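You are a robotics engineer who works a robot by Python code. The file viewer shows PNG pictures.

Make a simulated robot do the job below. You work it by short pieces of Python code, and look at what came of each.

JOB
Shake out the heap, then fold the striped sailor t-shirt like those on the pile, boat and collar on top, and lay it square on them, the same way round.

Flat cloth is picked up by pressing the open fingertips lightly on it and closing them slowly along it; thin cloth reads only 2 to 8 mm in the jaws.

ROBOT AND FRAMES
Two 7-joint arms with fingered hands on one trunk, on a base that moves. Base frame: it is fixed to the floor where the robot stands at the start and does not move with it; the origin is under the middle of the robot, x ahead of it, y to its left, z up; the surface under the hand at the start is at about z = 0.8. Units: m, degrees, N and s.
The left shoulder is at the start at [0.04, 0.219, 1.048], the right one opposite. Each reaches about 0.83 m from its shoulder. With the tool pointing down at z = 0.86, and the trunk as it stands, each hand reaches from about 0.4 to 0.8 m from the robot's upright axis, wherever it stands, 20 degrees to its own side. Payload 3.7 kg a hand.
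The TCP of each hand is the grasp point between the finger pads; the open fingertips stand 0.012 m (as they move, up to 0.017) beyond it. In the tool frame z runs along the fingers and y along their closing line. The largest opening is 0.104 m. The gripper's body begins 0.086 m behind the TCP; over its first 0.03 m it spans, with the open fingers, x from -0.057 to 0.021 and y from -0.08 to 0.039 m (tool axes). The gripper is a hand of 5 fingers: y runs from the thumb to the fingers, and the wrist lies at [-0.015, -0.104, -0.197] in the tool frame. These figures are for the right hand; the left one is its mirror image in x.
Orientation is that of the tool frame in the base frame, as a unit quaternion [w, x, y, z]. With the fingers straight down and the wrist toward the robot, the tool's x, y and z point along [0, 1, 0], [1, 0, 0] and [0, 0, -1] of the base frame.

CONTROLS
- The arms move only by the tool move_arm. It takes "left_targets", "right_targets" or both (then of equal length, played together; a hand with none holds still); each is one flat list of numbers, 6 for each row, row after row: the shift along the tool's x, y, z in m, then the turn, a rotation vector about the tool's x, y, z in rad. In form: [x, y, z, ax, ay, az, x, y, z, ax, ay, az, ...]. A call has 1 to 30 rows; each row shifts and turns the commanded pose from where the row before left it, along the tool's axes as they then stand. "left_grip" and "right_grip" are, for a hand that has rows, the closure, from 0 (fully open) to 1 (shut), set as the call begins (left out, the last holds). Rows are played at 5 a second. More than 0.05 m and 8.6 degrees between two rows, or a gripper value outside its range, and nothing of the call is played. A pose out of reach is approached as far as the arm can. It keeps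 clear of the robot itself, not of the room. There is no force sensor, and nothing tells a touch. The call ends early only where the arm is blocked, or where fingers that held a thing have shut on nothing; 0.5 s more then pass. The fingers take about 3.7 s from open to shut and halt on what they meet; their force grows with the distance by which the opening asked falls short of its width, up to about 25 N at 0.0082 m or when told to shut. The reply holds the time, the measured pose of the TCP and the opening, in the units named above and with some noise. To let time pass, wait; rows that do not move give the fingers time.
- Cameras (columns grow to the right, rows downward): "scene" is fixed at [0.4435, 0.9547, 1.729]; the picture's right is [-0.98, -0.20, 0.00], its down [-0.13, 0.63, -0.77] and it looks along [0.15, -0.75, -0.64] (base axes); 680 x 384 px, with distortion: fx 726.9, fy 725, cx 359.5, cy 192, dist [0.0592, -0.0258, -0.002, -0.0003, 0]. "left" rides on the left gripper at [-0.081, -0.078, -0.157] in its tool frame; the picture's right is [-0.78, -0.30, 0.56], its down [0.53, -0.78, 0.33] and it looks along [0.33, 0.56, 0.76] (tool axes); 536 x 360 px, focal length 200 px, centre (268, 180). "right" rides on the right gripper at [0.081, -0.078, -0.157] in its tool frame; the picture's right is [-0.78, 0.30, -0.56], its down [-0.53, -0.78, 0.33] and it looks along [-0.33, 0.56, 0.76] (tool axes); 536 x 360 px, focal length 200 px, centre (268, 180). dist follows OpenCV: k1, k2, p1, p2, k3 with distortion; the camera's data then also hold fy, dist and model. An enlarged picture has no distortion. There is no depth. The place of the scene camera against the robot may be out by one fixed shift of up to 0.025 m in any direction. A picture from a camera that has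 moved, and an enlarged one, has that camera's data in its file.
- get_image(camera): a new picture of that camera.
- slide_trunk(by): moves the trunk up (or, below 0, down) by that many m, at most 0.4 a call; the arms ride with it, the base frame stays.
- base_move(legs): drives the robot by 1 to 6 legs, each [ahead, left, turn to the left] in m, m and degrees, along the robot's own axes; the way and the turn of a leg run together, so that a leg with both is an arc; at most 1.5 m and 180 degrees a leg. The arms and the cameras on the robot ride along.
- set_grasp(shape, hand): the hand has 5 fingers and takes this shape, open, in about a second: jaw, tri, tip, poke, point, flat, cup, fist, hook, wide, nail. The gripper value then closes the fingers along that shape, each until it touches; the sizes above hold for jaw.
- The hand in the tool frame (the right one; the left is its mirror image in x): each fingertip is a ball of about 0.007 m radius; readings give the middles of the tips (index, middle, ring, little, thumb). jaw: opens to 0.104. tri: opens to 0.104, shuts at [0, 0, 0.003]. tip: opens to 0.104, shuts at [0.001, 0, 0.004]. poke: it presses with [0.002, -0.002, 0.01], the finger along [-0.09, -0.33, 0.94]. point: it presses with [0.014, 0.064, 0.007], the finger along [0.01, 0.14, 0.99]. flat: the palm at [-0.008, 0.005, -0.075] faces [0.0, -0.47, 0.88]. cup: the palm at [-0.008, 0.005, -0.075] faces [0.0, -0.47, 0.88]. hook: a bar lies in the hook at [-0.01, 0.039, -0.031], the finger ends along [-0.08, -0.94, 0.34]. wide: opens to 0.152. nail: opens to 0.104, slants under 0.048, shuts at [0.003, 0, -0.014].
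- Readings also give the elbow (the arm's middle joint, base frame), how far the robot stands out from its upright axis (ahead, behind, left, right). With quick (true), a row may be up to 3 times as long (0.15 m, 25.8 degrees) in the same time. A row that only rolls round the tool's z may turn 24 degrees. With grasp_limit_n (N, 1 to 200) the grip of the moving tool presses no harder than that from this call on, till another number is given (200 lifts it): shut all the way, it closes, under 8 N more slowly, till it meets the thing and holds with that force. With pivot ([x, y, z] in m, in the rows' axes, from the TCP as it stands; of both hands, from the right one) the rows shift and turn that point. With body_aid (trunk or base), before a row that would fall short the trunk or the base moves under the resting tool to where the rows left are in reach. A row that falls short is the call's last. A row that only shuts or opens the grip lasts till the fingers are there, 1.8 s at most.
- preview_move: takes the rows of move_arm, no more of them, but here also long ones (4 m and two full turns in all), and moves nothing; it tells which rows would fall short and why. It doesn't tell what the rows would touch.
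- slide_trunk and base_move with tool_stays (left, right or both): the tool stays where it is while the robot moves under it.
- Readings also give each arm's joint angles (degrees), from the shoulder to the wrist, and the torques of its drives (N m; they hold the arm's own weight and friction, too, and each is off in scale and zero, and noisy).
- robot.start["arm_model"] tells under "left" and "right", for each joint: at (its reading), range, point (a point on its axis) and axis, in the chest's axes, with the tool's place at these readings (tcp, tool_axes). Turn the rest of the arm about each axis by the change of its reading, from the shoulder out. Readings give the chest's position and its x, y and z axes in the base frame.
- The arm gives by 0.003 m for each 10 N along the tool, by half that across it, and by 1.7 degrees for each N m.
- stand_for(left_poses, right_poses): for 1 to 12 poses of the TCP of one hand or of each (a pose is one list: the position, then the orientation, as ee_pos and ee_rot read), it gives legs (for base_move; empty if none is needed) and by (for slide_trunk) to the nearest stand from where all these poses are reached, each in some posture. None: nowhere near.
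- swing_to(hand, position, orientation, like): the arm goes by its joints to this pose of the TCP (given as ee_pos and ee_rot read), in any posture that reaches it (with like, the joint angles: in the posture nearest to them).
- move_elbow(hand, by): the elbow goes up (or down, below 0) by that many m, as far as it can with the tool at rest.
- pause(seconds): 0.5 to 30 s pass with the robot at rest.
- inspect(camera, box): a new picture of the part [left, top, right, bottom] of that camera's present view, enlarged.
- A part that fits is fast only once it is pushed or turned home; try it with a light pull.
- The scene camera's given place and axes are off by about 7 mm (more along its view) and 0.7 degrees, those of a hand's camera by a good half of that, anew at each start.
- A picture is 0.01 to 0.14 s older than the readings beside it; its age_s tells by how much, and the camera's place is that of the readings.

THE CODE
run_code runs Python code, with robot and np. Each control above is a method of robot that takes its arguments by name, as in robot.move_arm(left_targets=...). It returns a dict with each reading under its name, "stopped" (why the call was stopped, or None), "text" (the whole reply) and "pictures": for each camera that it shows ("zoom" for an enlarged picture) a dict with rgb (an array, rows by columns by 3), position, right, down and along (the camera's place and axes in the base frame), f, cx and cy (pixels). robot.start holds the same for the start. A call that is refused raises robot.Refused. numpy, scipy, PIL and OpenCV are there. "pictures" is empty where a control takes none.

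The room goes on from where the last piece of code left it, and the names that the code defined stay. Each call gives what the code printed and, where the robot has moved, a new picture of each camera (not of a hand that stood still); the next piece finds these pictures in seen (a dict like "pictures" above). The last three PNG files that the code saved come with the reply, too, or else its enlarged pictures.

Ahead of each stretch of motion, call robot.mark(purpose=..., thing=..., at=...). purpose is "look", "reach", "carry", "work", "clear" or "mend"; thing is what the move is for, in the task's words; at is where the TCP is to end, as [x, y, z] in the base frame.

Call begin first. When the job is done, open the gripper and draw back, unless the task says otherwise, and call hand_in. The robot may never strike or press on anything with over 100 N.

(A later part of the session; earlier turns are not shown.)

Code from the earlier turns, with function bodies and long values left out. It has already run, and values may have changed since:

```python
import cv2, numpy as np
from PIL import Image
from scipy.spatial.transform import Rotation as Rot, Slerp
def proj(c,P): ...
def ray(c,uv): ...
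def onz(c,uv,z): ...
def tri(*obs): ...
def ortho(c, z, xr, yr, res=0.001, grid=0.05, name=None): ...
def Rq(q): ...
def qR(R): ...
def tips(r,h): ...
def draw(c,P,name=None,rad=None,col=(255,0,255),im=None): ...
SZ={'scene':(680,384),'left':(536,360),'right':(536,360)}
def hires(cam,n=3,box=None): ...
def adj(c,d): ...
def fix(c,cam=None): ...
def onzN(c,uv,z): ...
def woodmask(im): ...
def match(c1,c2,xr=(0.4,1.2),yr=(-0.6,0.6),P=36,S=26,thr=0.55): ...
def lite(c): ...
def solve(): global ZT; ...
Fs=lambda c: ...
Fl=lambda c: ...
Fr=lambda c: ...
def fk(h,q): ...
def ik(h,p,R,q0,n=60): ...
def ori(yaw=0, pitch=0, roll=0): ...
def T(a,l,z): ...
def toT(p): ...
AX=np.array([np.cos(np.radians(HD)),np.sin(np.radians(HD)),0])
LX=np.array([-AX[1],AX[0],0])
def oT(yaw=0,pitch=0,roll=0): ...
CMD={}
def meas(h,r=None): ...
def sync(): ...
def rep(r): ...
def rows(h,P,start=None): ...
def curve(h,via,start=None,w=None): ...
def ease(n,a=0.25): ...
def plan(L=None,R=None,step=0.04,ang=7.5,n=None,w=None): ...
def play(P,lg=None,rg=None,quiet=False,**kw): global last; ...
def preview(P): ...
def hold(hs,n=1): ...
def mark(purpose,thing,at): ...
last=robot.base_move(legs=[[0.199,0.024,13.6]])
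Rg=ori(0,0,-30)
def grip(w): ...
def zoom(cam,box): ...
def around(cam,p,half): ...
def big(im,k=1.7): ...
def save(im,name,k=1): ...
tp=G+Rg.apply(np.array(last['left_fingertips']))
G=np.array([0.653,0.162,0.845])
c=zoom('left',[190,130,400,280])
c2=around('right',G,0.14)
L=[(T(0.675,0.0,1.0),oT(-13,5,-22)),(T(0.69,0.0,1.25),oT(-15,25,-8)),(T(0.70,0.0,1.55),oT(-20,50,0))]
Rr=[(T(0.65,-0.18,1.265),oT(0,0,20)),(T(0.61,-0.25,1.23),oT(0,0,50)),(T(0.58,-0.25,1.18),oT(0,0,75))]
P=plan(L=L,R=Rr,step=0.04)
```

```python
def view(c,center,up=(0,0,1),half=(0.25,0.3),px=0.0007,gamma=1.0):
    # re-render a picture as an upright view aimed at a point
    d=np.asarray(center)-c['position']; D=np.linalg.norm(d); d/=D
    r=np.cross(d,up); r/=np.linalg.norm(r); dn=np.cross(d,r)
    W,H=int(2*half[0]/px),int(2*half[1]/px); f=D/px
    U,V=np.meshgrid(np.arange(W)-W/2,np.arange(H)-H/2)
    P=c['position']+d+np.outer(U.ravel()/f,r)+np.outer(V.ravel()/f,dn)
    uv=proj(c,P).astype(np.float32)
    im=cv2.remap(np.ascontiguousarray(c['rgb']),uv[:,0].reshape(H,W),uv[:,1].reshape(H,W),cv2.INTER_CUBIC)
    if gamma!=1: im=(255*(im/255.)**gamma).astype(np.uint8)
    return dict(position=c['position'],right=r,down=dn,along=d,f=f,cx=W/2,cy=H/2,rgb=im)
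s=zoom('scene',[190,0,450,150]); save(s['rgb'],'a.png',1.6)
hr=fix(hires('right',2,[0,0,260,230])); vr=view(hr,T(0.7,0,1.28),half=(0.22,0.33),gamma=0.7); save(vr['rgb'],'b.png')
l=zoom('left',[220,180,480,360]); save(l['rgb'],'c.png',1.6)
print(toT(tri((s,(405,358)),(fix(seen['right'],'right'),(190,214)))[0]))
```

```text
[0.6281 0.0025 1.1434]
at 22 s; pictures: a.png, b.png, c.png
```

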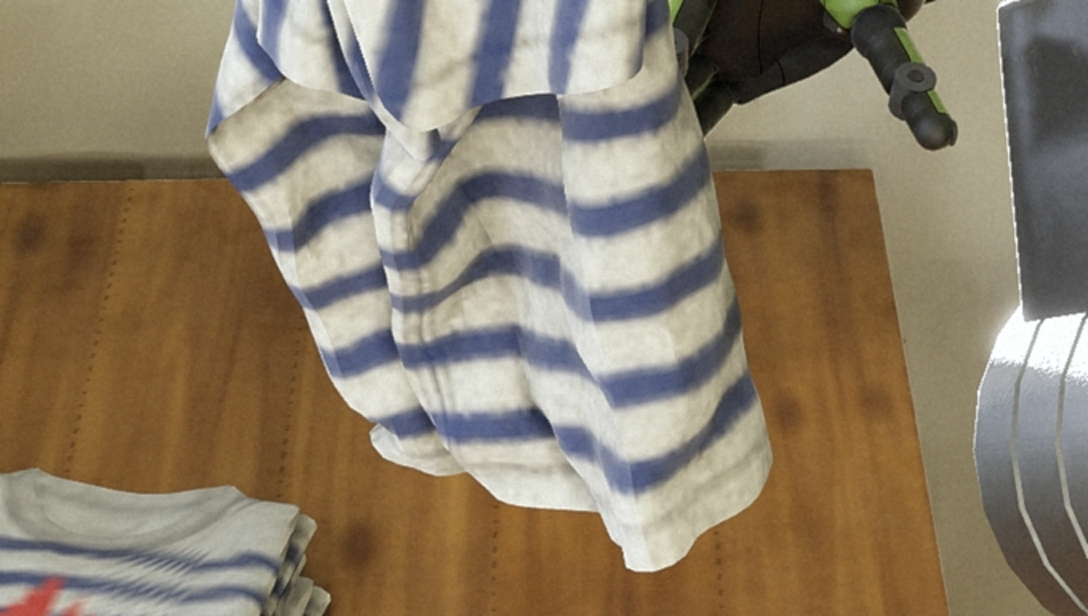

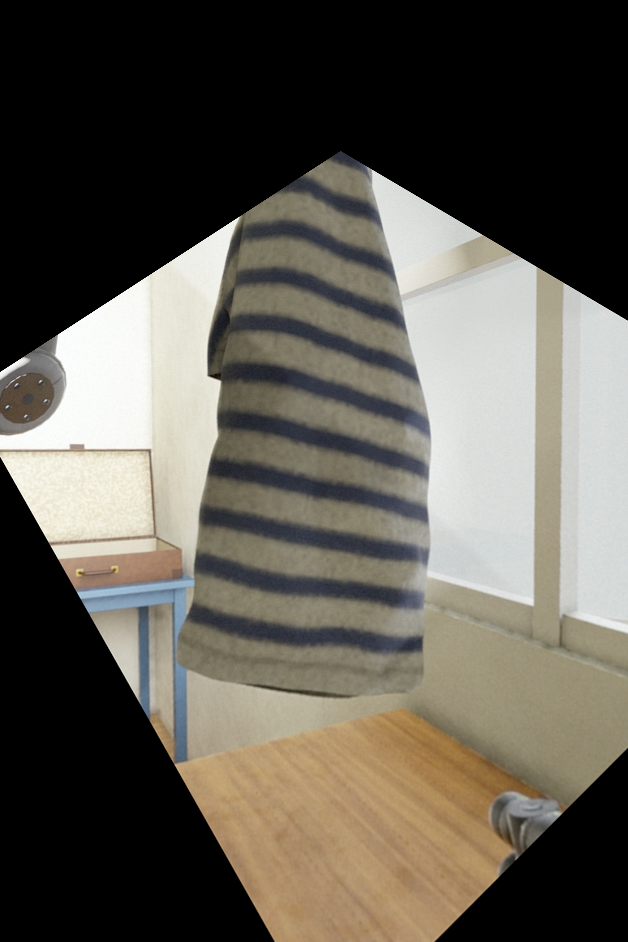

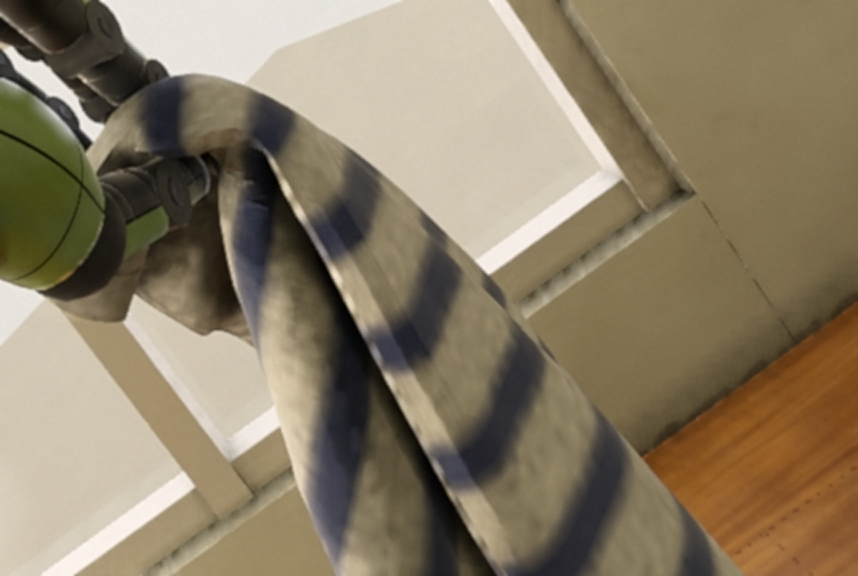

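```python
L=[(T(0.70,0.07,1.30),oT(-20,25,0))]
P=plan(L=L,step=0.04); preview(P)
mark('carry','striped sailor t-shirt, to the other hand',L[-1][0])
play(P)
s=zoom('scene',[190,0,470,290]); save(s['rgb'],'a.png',2)
hr=fix(hires('right',2,[0,0,330,260])); vr=view(hr,T(0.7,0.07,1.1),half=(0.22,0.33),gamma=0.7); save(vr['rgb'],'b.png')
l=zoom('left',[200,160,500,360]); save(l['rgb'],'c.png',1.6)
```

```text
8 rows; every row is in reach
left fingertips at the last pose, as now bent (base frame): [[0.662, 0.226, 1.297], [0.664, 0.239, 1.296], [0.665, 0.259, 1.3], [0.71, 0.27, 1.34], [0.648, 0.231, 1.291]]
t 23.9 stopped None base [0.1939, 0.0466, 13.8] chest [0.1984, 0.0463, 1.1999]
  left T [0.6977 0.0696 1.2997] err [-0.0023 -0.0004 -0.0003] ang 0.1 w 0.0026 q [92.2, 27.6, -42.3, 110.6, 55.1, -98.6, 44.7] elb [0.53 0.35 1.23]
  right T [ 0.5789 -0.2509  1.1794] err [-0.0011 -0.0009 -0.0006] ang 0.1 w 0.1036 q [87.1, 101.9, -84.0, 123.8, -23.8, 33.4, -165.7] elb [ 0.19 -0.53  1.2 ]
at 25 s; pictures: scene, left, a.png, b.png, c.png
```

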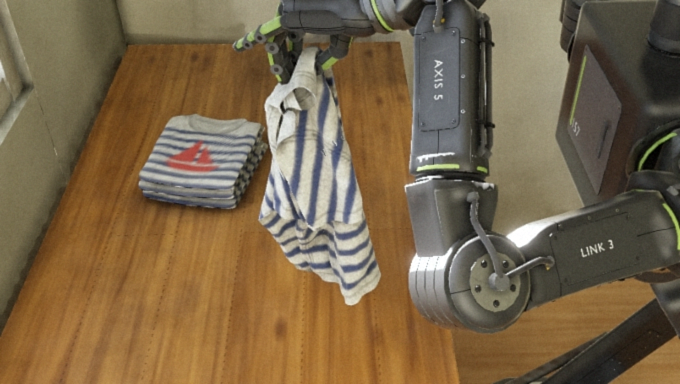

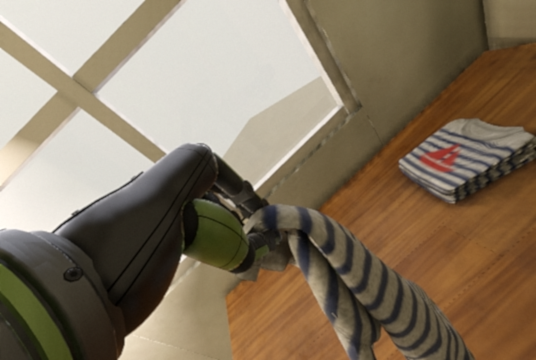

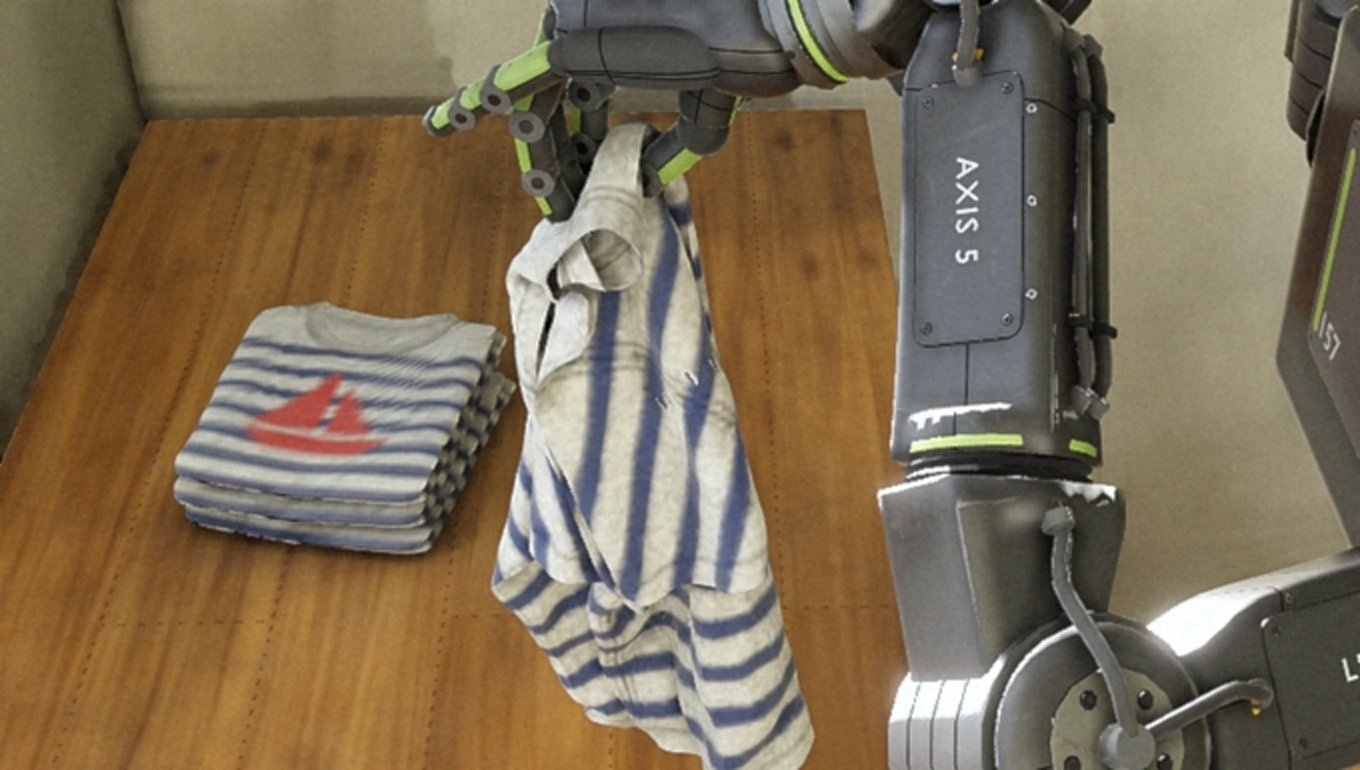

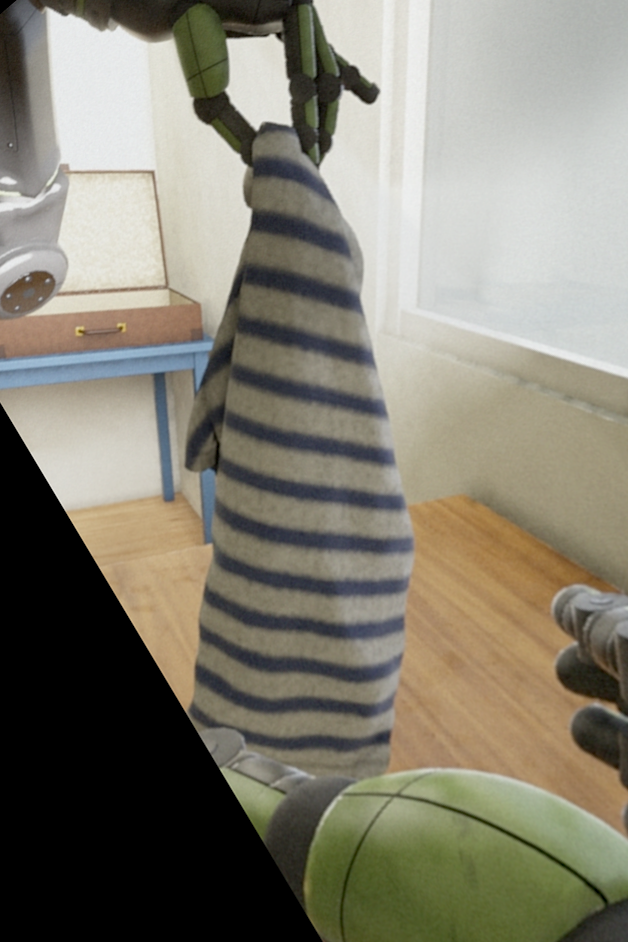

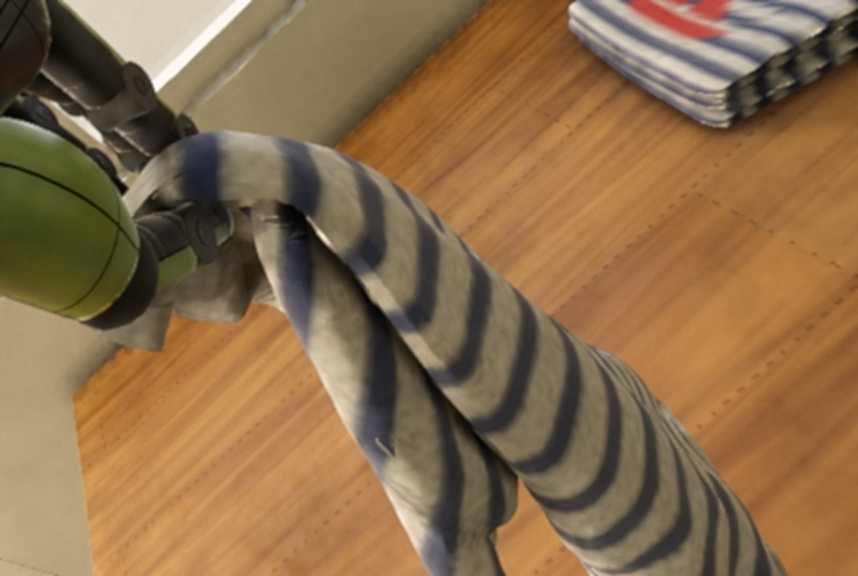

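```python
hs=fix(hires('scene',3,[240,30,400,310])); print(hs['rgb'].shape,hs['f'])
vs=view(hs,T(0.70,0.09,1.2),half=(0.12,0.13),px=0.00025); save(vs['rgb'],'a.png')
vs2=view(hs,T(0.70,0.09,1.02),half=(0.15,0.15),px=0.0003); save(vs2['rgb'],'b.png')
```

```text
(1109, 1099, 3) 2821.3
at 26 s; pictures: a.png, b.png
```

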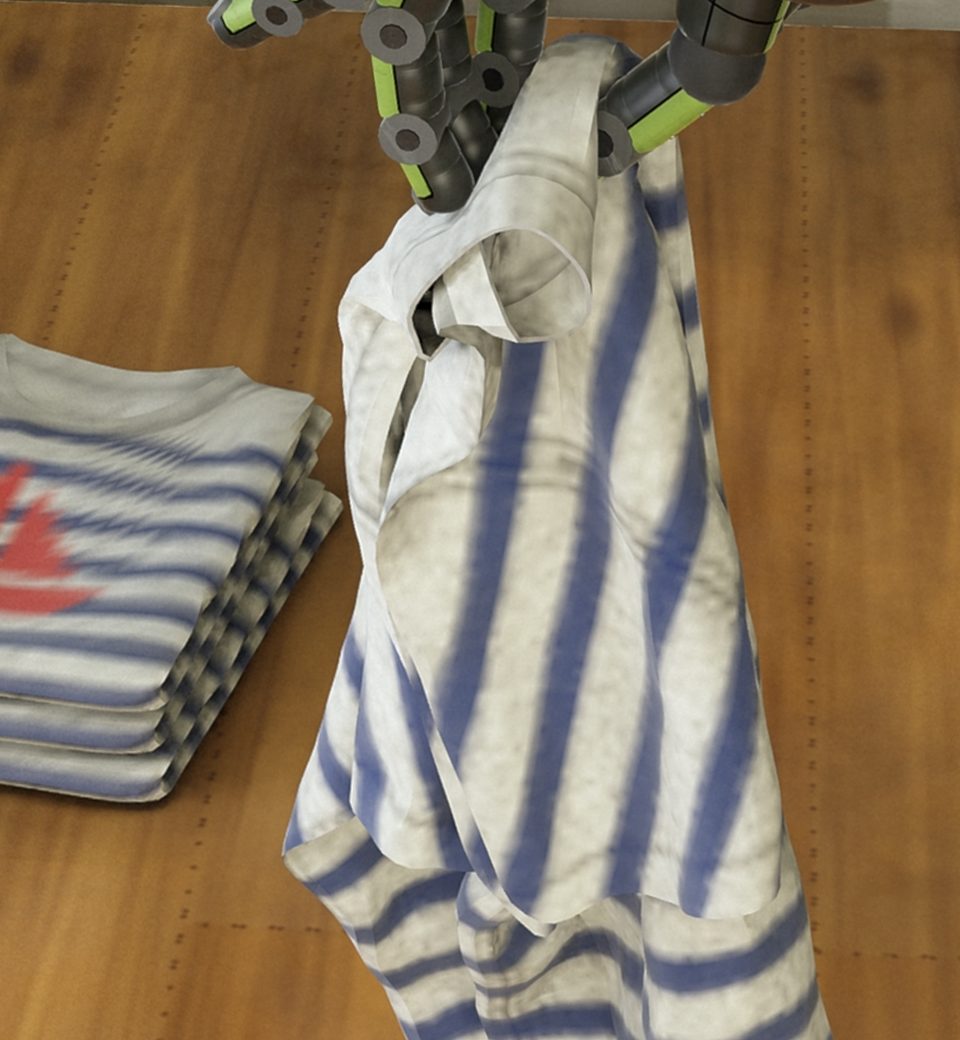

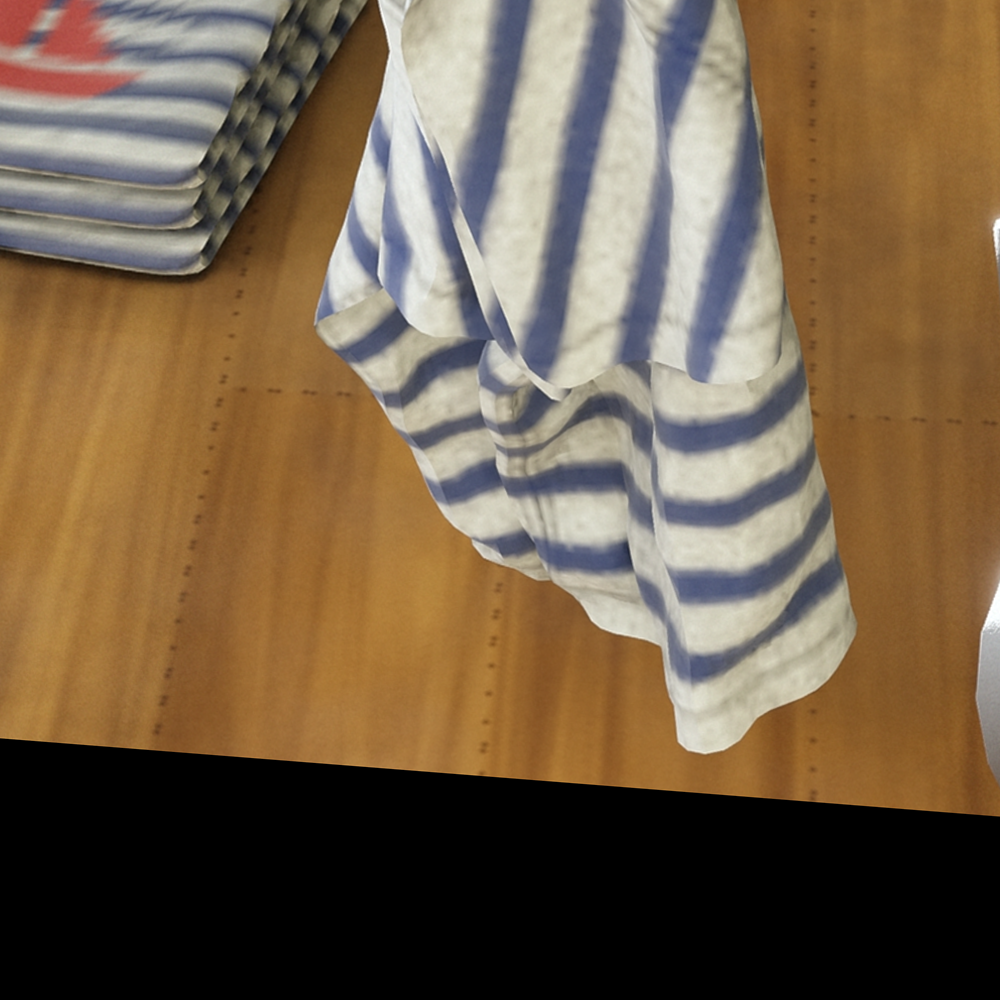

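```python
for nm,L in dict(
 cw=[(T(0.69,0.06,1.28),oT(-70,5,0)),(T(0.68,0.05,1.26),oT(-120,-15,0)),(T(0.68,0.04,1.25),oT(-170,-25,0))],
 cw2=[(T(0.69,0.06,1.28),oT(-60,10,0)),(T(0.66,0.05,1.26),oT(-100,-5,0)),(T(0.64,0.04,1.25),oT(-145,-10,0))],
 ccw=[(T(0.71,0.06,1.28),oT(20,5,0)),(T(0.72,0.05,1.26),oT(70,-15,0)),(T(0.72,0.04,1.25),oT(130,-25,0))]).items():
    print(nm); P=plan(L=L); preview(P)
def toChest(p,R,r=None):
    r=r or last; A=np.array(r['chest axes']).T; return A.T@(p-np.array(r['chest position'])), Rot.from_matrix(A).inv()*R
def simik(h,Ps,q=None):
    q=q if q is not None else last[h+'_joint angles']; out=[]
    for p,R in Ps:
        q,e,pts=ik(h,*toChest(p,R),q,25); out.append((q,e,pts))
    return out
L=[(T(0.69,0.06,1.28),oT(-70,5,0)),(T(0.68,0.05,1.26),oT(-120,-15,0)),(T(0.68,0.04,1.25),oT(-170,-25,0))]
for q,e,pts in simik('left',plan(L=L)['left'])[::4]: print(q.round(0),round(e,4),pts[3].round(2))
```

```text
cw
26 rows; every row is in reach
left fingertips at the last pose, as now bent (base frame): [[0.651, 0.204, 1.248], [0.656, 0.19, 1.248], [0.662, 0.173, 1.25], [0.614, 0.135, 1.242], [0.665, 0.205, 1.256]]
cw2
22 rows; every row is in reach
left fingertips at the last pose, as now bent (base frame): [[0.609, 0.194, 1.247], [0.619, 0.183, 1.247], [0.632, 0.171, 1.25], [0.605, 0.116, 1.258], [0.623, 0.202, 1.251]]
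ccw
26 rows; every row is in reach
left fingertips at the last pose, as now bent (base frame): [[0.695, 0.21, 1.248], [0.685, 0.199, 1.247], [0.674, 0.185, 1.25], [0.616, 0.207, 1.242], [0.703, 0.198, 1.256]]
[100.  34. -53. 109.  63. -89.  47.] 0.0 [0.3  0.38 0.06]
[109.  39. -66. 101.  85. -74.  28.] 0.0 [0.28 0.4  0.09]
[107.  32. -64.  82. 107. -83.  -8.] 0.0 [0.3  0.37 0.09]
[111.  22. -69.  65. 118. -97. -37.] 0.0 [0.32 0.32 0.11]
[ 116.   11.  -80.   52.  125. -109.  -66.] 0.0 [0.32 0.26 0.14]
[ 120.    8.  -88.   52.  128. -113.  -95.] 0.0014 [0.31 0.24 0.16]
[ 123.    7.  -94.   55.  130. -113. -112.] 0.0036 [0.31 0.24 0.17]
at 26 s; pictures: scene
```

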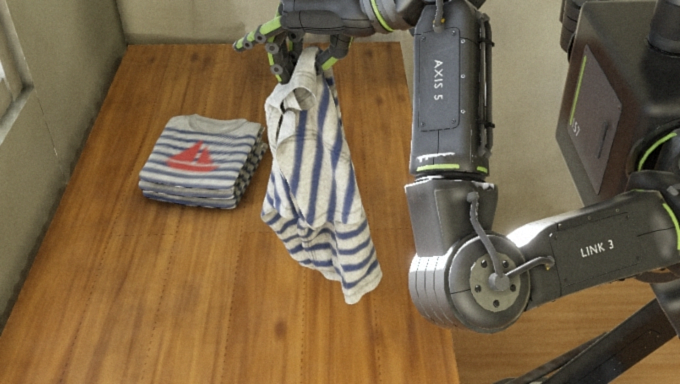

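```python
L=[(T(0.69,0.065,1.285),oT(-70,5,0)),(T(0.675,0.06,1.27),oT(-122,-12,0)),(T(0.66,0.06,1.255),oT(-175,-20,0))]
Rr=[(T(0.63,-0.17,1.17),oT(0,0,75))]
P=plan(L=L,R=Rr); preview(P)
mark('reach','shoulder of the striped sailor t-shirt',Rr[-1][0])
play(P,rg=grip(0.06))
hr=fix(hires('right',2,[0,0,360,300])); vr=view(hr,T(0.66,0.03,1.12),half=(0.2,0.2),px=0.0004,gamma=0.7); save(vr['rgb'],'b.png')
```

```text
27 rows; every row is in reach
left fingertips at the last pose, as now bent (base frame): [[0.627, 0.219, 1.253], [0.631, 0.204, 1.253], [0.635, 0.187, 1.255], [0.584, 0.153, 1.253], [0.642, 0.219, 1.259]]
right fingertips at the last pose, as now bent (base frame): [[0.707, 0.0, 1.175], [0.709, -0.003, 1.158], [0.711, -0.011, 1.143], [0.714, -0.033, 1.133], [0.594, -0.03, 1.169]]
t 31.4 stopped None base [0.1939, 0.0466, 13.8] chest [0.1985, 0.046, 1.2011]
  left T [0.6589 0.0592 1.255 ] err [-0.0011 -0.0008  0.    ] ang 0.1 w 0.0026 q [126.0, 10.2, -98.7, 59.2, 137.2, -115.0, -118.3] elb [0.5  0.25 1.38]
  right T [ 0.6292 -0.171   1.1696] err [-0.0008 -0.001  -0.0004] ang 0.3 w 0.0588 q [84.2, 85.5, -82.7, 125.2, -46.8, 18.5, -143.0] elb [ 0.29 -0.54  1.2 ]
at 31 s; pictures: scene, right, left, b.png
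```

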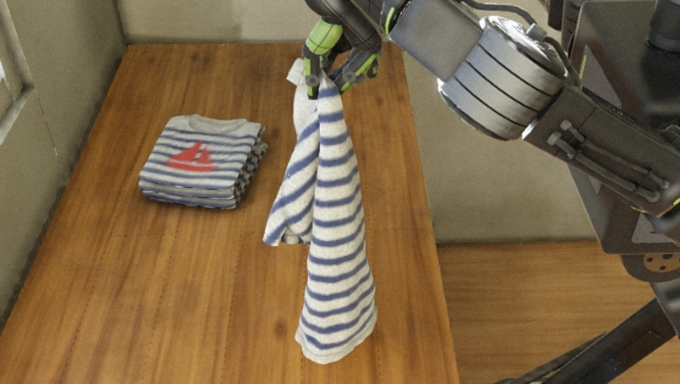

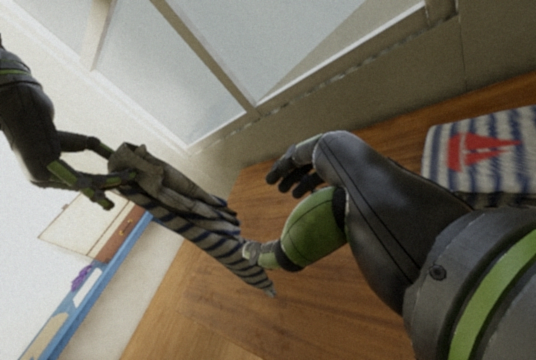

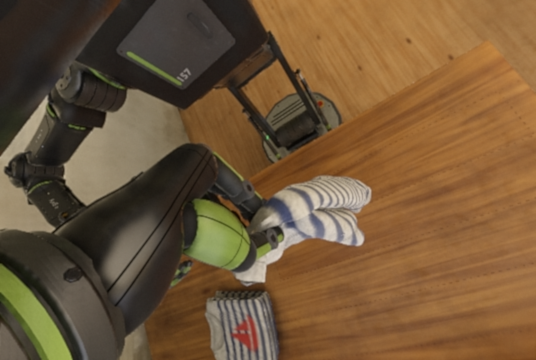

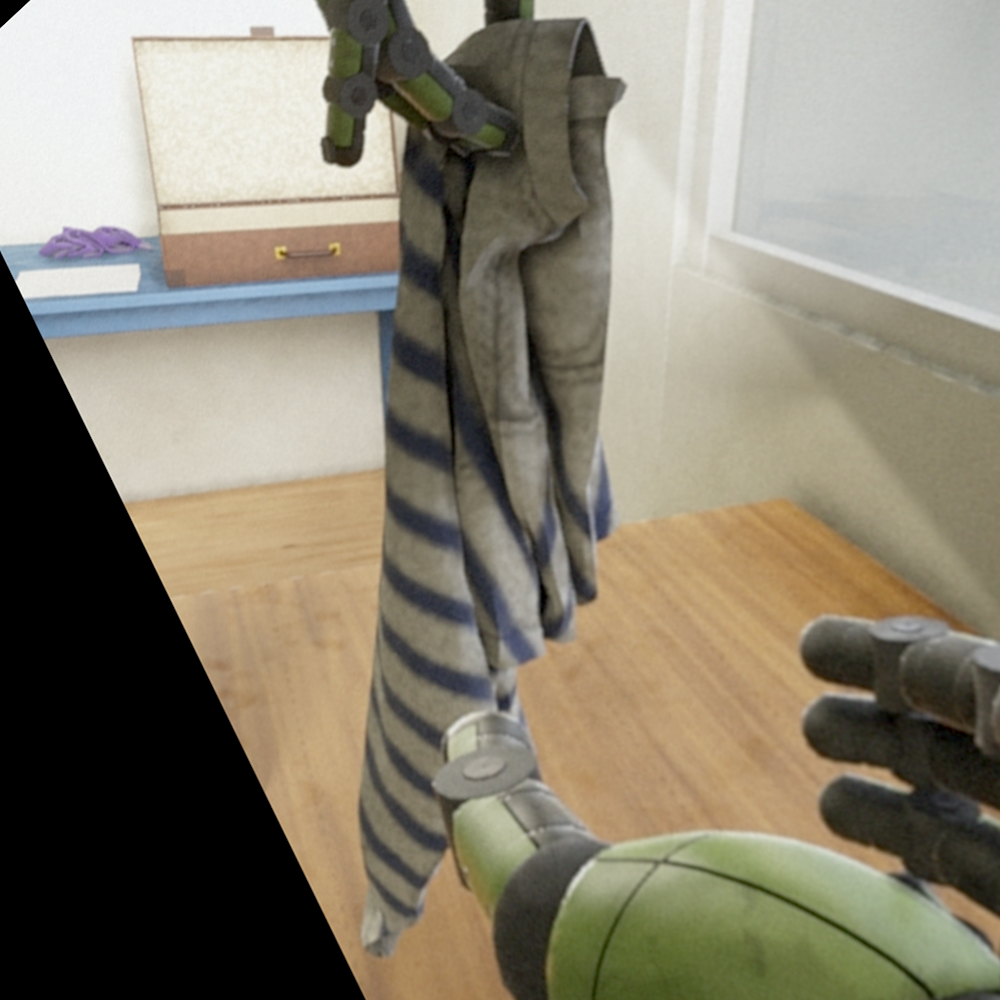

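```python
hr1=fix(hires('right',2,[95,125,255,255])); vr1=view(hr1,T(0.66,0.03,1.15),half=(0.09,0.13),px=0.00027,gamma=0.6); save(vr1['rgb'],'a.png')
hs1=fix(hires('scene',2,[250,40,390,260])); vs1=view(hs1,T(0.68,0.06,1.15),half=(0.1,0.13),px=0.00027); save(vs1['rgb'],'b.png')
l1=zoom('left',[170,160,390,330]); save(l1['rgb'],'c.png',2)
```

```text
at 32 s; pictures: a.png, b.png, c.png
```

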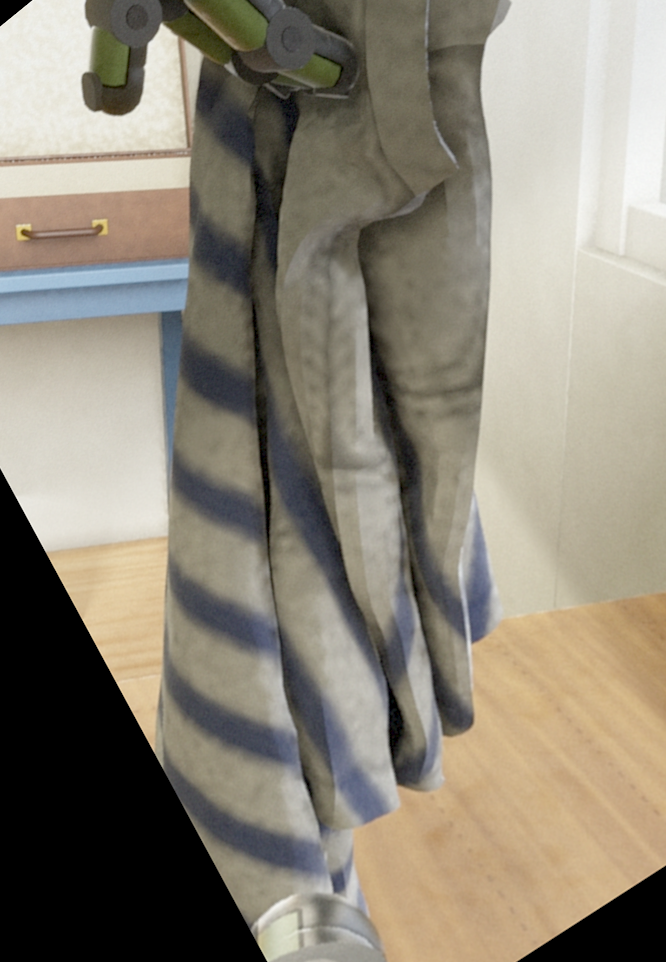

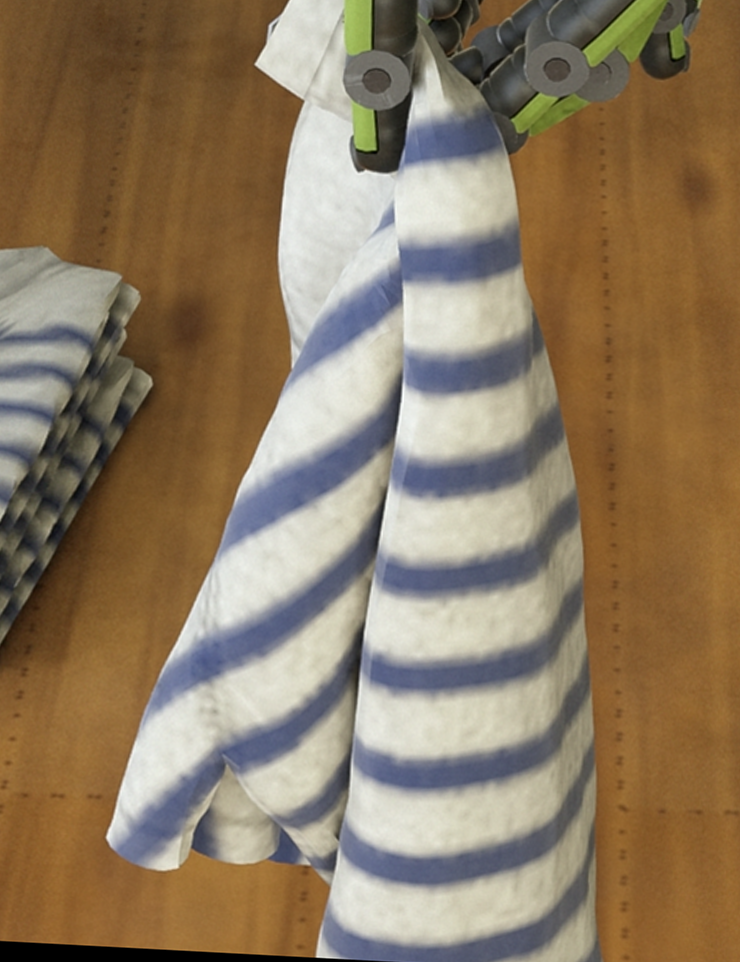

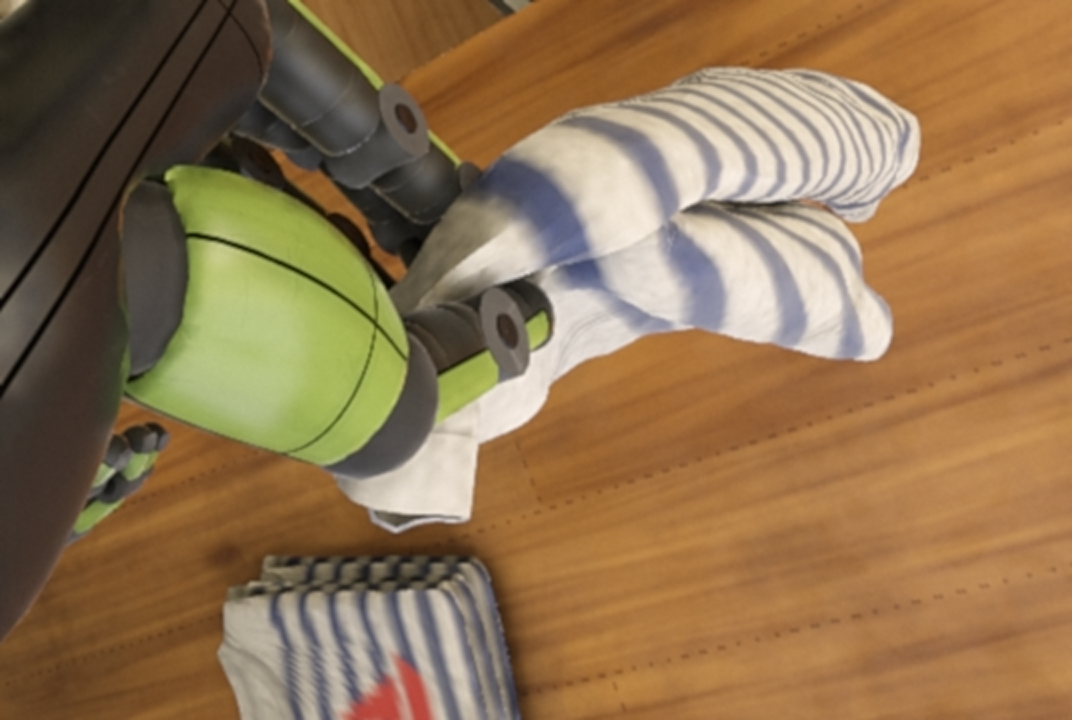

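```python
def onl(c,uv,l):
    o,d=ray(c,uv); return o+d*(l-o@LX)/(d@LX)
def ona(c,uv,a):
    o,d=ray(c,uv); return o+d*(a-o@AX)/(d@AX)
print(toT(vr1['position']))
for l in (0,0.02,0.04): print(toT(onl(vr1,(350,466),l)),toT(onl(vr1,(450,400),l)))
print('collar tip',[ (toT(tri((vr1,(511,3)),(vs1,(256,66)))[0]),tri((vr1,(511,3)),(vs1,(256,66)))[1])])
g=onl(vr1,(350,466),0.02)
Rg=oT(-8,0,80); zg=Rg.apply([0,0,1])
P=plan(R=[(g-zg*0.075,Rg)],step=0.03); preview(P)
play(P,rg=grip(0.045))
hr2=fix(hires('right',2,[95,105,305,285])); vr2=view(hr2,g,half=(0.09,0.13),px=0.00027,gamma=0.6); save(vr2['rgb'],'a.png')
```

```text
[ 0.5506 -0.2987  1.2849]
[ 0.6544 -0.      1.1657] [0.6805 0.     1.18  ]
[0.6614 0.02   1.1577] [0.6892 0.02   1.173 ]
[0.6683 0.04   1.1498] [0.6979 0.04   1.166 ]
collar tip [(array([0.7109, 0.0428, 1.2698]), [0.0019, 0.0019])]
5 rows; every row is in reach
right fingertips at the last pose, as now bent (base frame): [[0.681, 0.109, 1.176], [0.681, 0.106, 1.159], [0.683, 0.099, 1.144], [0.685, 0.085, 1.131], [0.606, 0.099, 1.17]]
t 34.3 stopped None base [0.1939, 0.0466, 13.8] chest [0.1987, 0.0464, 1.201]
  left T [0.6593 0.0596 1.2547] err [-0.0007 -0.0004 -0.0003] ang 0.1 w 0.0026 q [126.0, 10.2, -98.6, 59.1, 137.2, -115.0, -118.2] elb [0.5  0.25 1.38]
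  right T [ 0.6501 -0.0536  1.1705] err [-0.001  -0.0004 -0.0003] ang 0.3 w 0.0455 q [68.8, 63.2, -68.5, 133.9, -151.5, 28.6, -39.5] elb [ 0.39 -0.5   1.15]
at 34 s; pictures: scene, right, a.png
```

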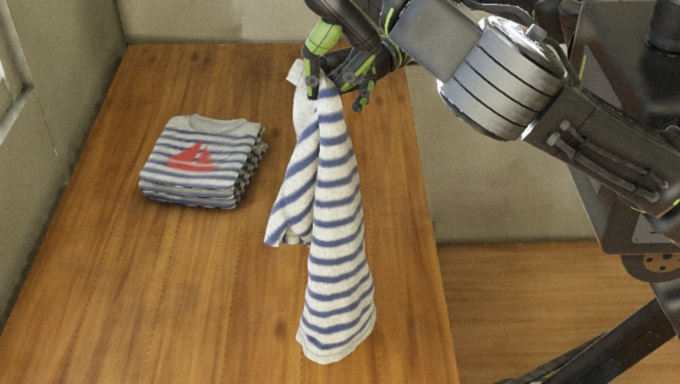

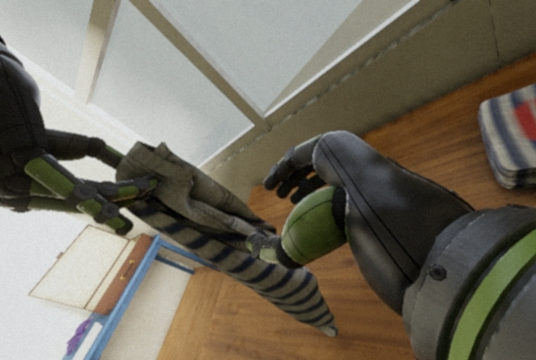

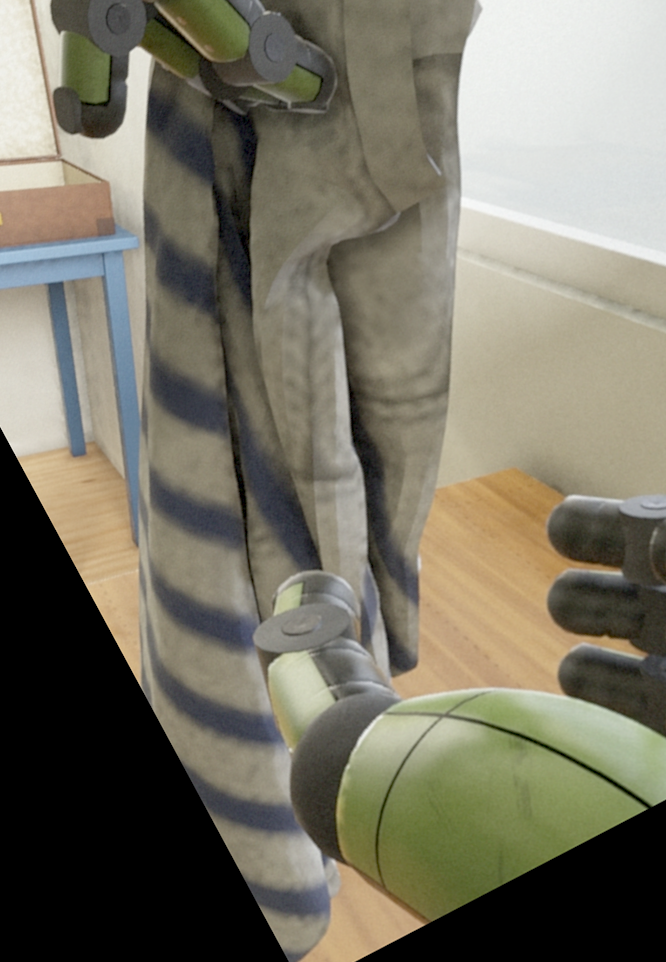

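```python
print(toT(vr2['position']))
for nm,a,b in [('near sh',(350,466),(332,477)),('near sh L',(322,468),(305,480)),('far sh',(450,402),(413,407)),('collar corner',(457,167),(442,173)),('notch',(359,230),(329,248)),('collar tip',(511,3),(482,5)),('far slv',(470,734),(414,668)),('stripe4',(263,530),(243,535))]:
    p,e=tri((vr1,a),(vr2,b)); print(nm,toT(p),e)
# the earlier scene view, carried along with the turn about the upright
p_old=T(0.6977,0.0696,1.2997)+oT(-20,25,0).apply([0,-0.011,0.002]); p_new=meas('left')[0]+meas('left')[1].apply([0,-0.011,0.002])
Rz=Rot.from_euler('z',-155,degrees=True)
vo=dict(vs); vo['position']=p_new+Rz.apply(vs['position']-p_old)
for k in('right','down','along'): vo[k]=Rz.apply(vs[k])
print(toT(vo['position']),toT(p_new))
for nm,a,b in [('far sh',(450,402),(385,515)),('collar corner',(457,167),(428,357)),('collar tip',(511,3),(518,340))]:
    p,e=tri((vr1,a),(vo,b)); print(nm,toT(p),e)
```

```text
[ 0.5528 -0.1789  1.2738]
near sh [0.663  0.024  1.1564] [0.0004, 0.0004]
near sh L [0.6564 0.0276 1.1554] [0.0005, 0.0005]
far sh [0.6947 0.0325 1.1681] [0.0, 0.0]
collar corner [0.6846 0.0096 1.2364] [0.0011, 0.0011]
notch [0.6694 0.0369 1.2161] [0.0, 0.0]
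collar tip [0.7032 0.0231 1.272 ] [0.0003, 0.0003]
far slv [0.7205 0.0641 1.0404] [0.0013, 0.0013]
stripe4 [0.6453 0.0473 1.1309] [0.0005, 0.0005]
[ 1.0192 -0.5999  1.6863] [0.6703 0.0606 1.2566]
far sh [ 0.6716 -0.0114  1.1902] [0.0069, 0.0069]
collar corner [ 0.6783 -0.0029  1.2384] [0.0013, 0.0013]
collar tip [ 0.6977 -0.0045  1.2639] [0.0112, 0.0112]
at 34 s; pictures: none, as the robot has not moved
```

```python
Rg=oT(-12,0,82); zg=Rg.apply([0,0,1]); G=T(0.666,0.038,1.160)
mark('reach','shoulder of the striped sailor t-shirt',G)
P=plan(R=[(G-zg*0.04,Rg),(G,Rg)],step=0.02)
play(P,rg=grip(0.03))
hr3=fix(hires('right',2,[115,115,335,300])); vr3=view(hr3,G,half=(0.08,0.1),px=0.0002,gamma=0.6); save(vr3['rgb'],'a.png')
print(last['right_fingertips'])
```

```text
t 36.6 stopped None base [0.1939, 0.0466, 13.8] chest [0.199, 0.0469, 1.2003]
  left T [0.6586 0.0601 1.2548] err [-0.0014  0.0001 -0.0002] ang 0.2 w 0.0026 q [126.1, 10.3, -98.6, 59.3, 137.3, -115.1, -118.1] elb [0.5  0.25 1.38]
  right T [0.6649 0.0376 1.1602] err [-0.0011 -0.0004  0.0002] ang 0.2 w 0.0292 q [53.7, 36.0, -56.2, 130.5, -164.0, 51.0, -45.2] elb [ 0.46 -0.39  1.05]
[[0.0063, 0.0222, 0.0048], [-0.0102, 0.0233, 0.0041], [-0.027, 0.0231, -0.0006], [-0.0432, 0.0253, -0.0121], [-0.0003, -0.0232, 0.0032]]
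at 37 s; pictures: scene, right, a.png
```

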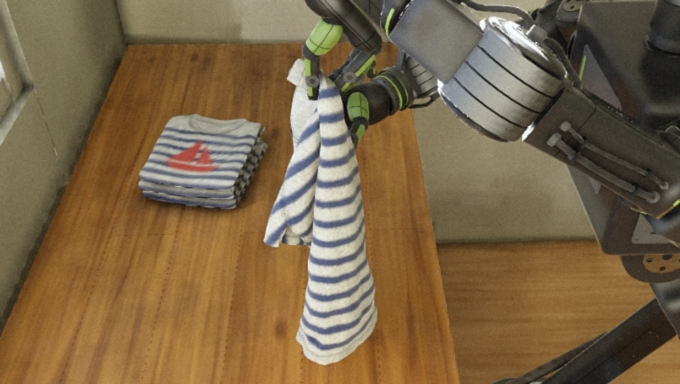

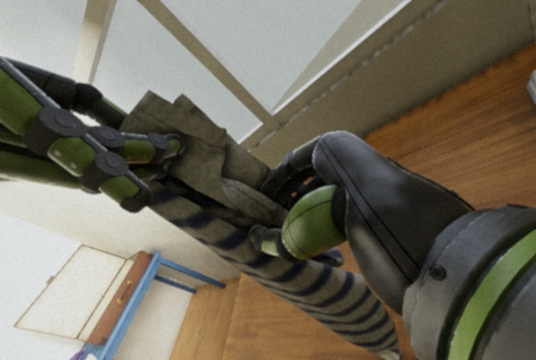

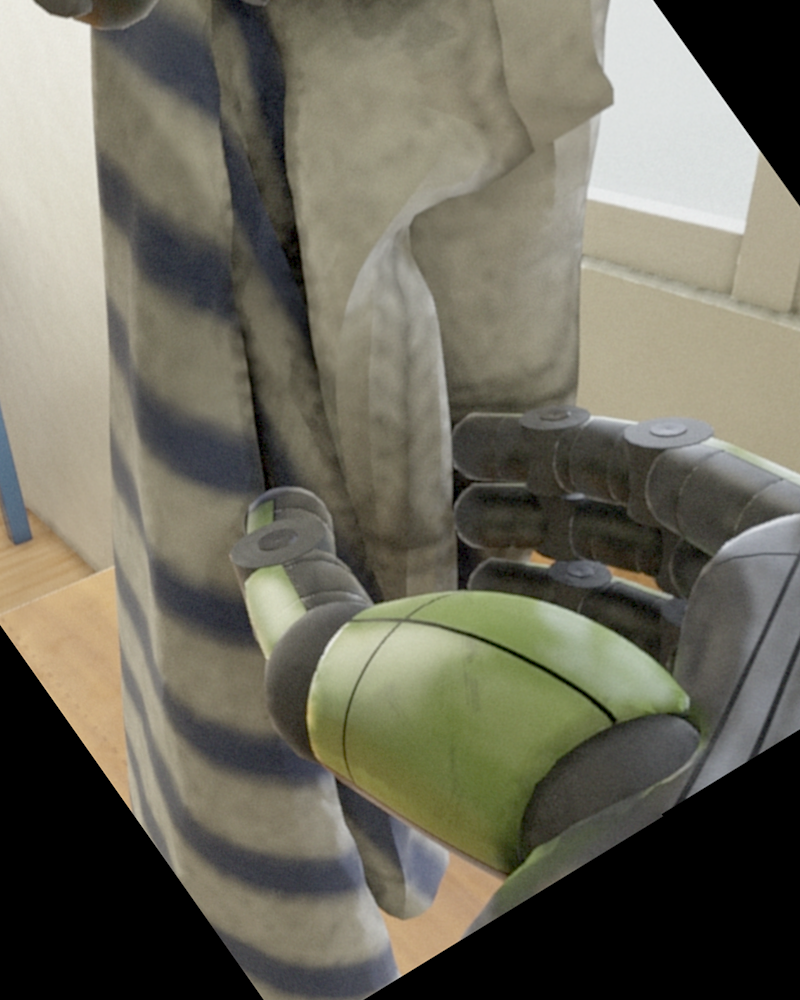

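```python
p,e=tri((vr1,(350,466)),(vr2,(332,477)),(vr3,(410,547))); print(toT(p),e)
pm,Rm=meas('right'); print('tool',Rm.inv().apply(p-pm))
p,e=tri((vr1,(359,230)),(vr2,(329,248)),(vr3,(410,226))); print(toT(p),e,Rm.inv().apply(p-pm))
p,e=tri((vr1,(450,402)),(vr2,(413,407)),(vr3,(520,400))); print(toT(p),e,Rm.inv().apply(p-pm))
```

```text
[0.6668 0.0341 1.1513] [0.0008, 0.0017, 0.0014]
tool [-0.0092  0.0026 -0.0018]
[0.6706 0.04   1.2147] [0.0007, 0.0008, 0.0014] [ 0.0545  0.0051 -0.004 ]
[0.697  0.0358 1.1687] [0.002, 0.0021, 0.004] [0.0091 0.0318 0.0038]
at 37 s; pictures: none, as the robot has not moved
```

```python
G=G+zg*0.012
play(plan(R=[(G,Rg)],step=0.008),quiet=True)
play(hold(['right'],1),rg=1.0)
hr3=fix(hires('right',2,[115,115,335,300])); vr4=view(hr3,G,half=(0.08,0.1),px=0.0002,gamma=0.6); save(vr4['rgb'],'a.png')
print(last['right_fingertips'])
```

```text
t 39.3 stopped None base [0.1939, 0.0466, 13.8] chest [0.199, 0.047, 1.2003]
  left T [0.6586 0.0602 1.2548] err [-0.0014  0.0002 -0.0002] ang 0.2 w 0.0026 q [126.1, 10.3, -98.6, 59.3, 137.3, -115.1, -118.1] elb [0.5  0.25 1.38]
  right T [0.6673 0.0489 1.1586] err [-0.0012 -0.0008  0.0003] ang 0.2 w 0.0 q [50.8, 31.7, -53.5, 129.2, -164.1, 52.9, -49.4] elb [ 0.46 -0.37  1.03]
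[[0.0061, 0.0042, 0.0055], [-0.01, 0.0039, 0.0048], [-0.0274, 0.0006, 0.0005], [-0.042, 0.0025, -0.0127], [0.0003, -0.0111, 0.0037]]
at 39 s; pictures: scene, right, a.png
```

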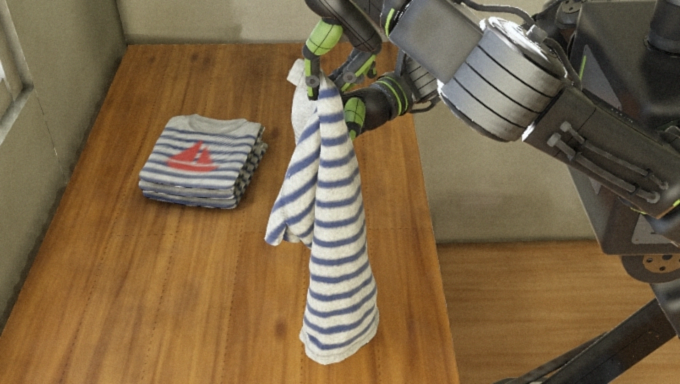

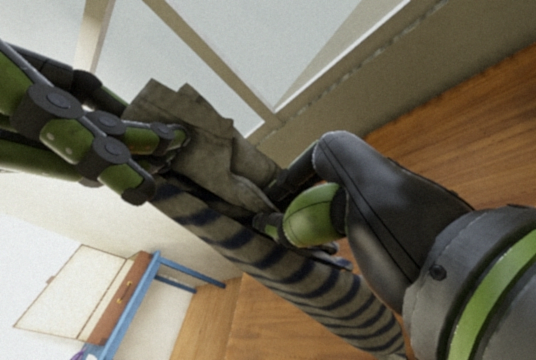

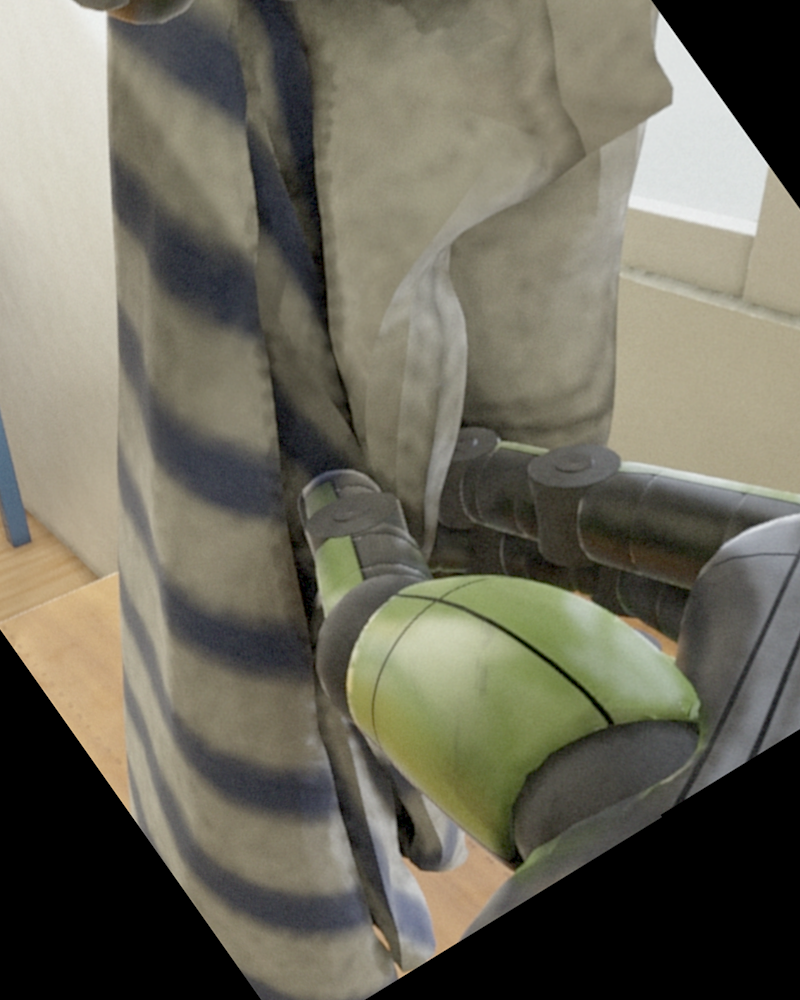

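```python
Rr=[(T(0.665,-0.025,1.205),oT(-8,0,62))]
mark('carry','shoulder of the striped sailor t-shirt',Rr[-1][0])
play(plan(R=Rr,step=0.025))
hr3=fix(hires('right',2,[115,115,335,300])); vr4=view(hr3,CMD['right'][0],half=(0.1,0.1),px=0.00025,gamma=0.6); save(vr4['rgb'],'a.png')
print(last['right_fingertips'])
```

```text
t 40.8 stopped None base [0.1939, 0.0466, 13.8] chest [0.1991, 0.0467, 1.2003]
  left T [0.6585 0.0595 1.2544] err [-0.0015 -0.0005 -0.0006] ang 0.2 w 0.003 q [126.1, 10.3, -98.6, 59.3, 137.3, -115.0, -118.2] elb [0.5  0.25 1.38]
  right T [ 0.6638 -0.0255  1.2053] err [-0.0012 -0.0005  0.0003] ang 0.3 w 0.0 q [74.1, 46.6, -52.3, 127.8, -122.9, 61.1, -69.6] elb [ 0.46 -0.44  1.15]
[[0.0061, 0.0042, 0.0055], [-0.01, 0.0039, 0.0048], [-0.0272, -0.0002, 0.0013], [-0.0425, 0.0013, -0.0122], [0.0012, -0.0097, 0.0038]]
at 41 s; pictures: scene, right, a.png
```

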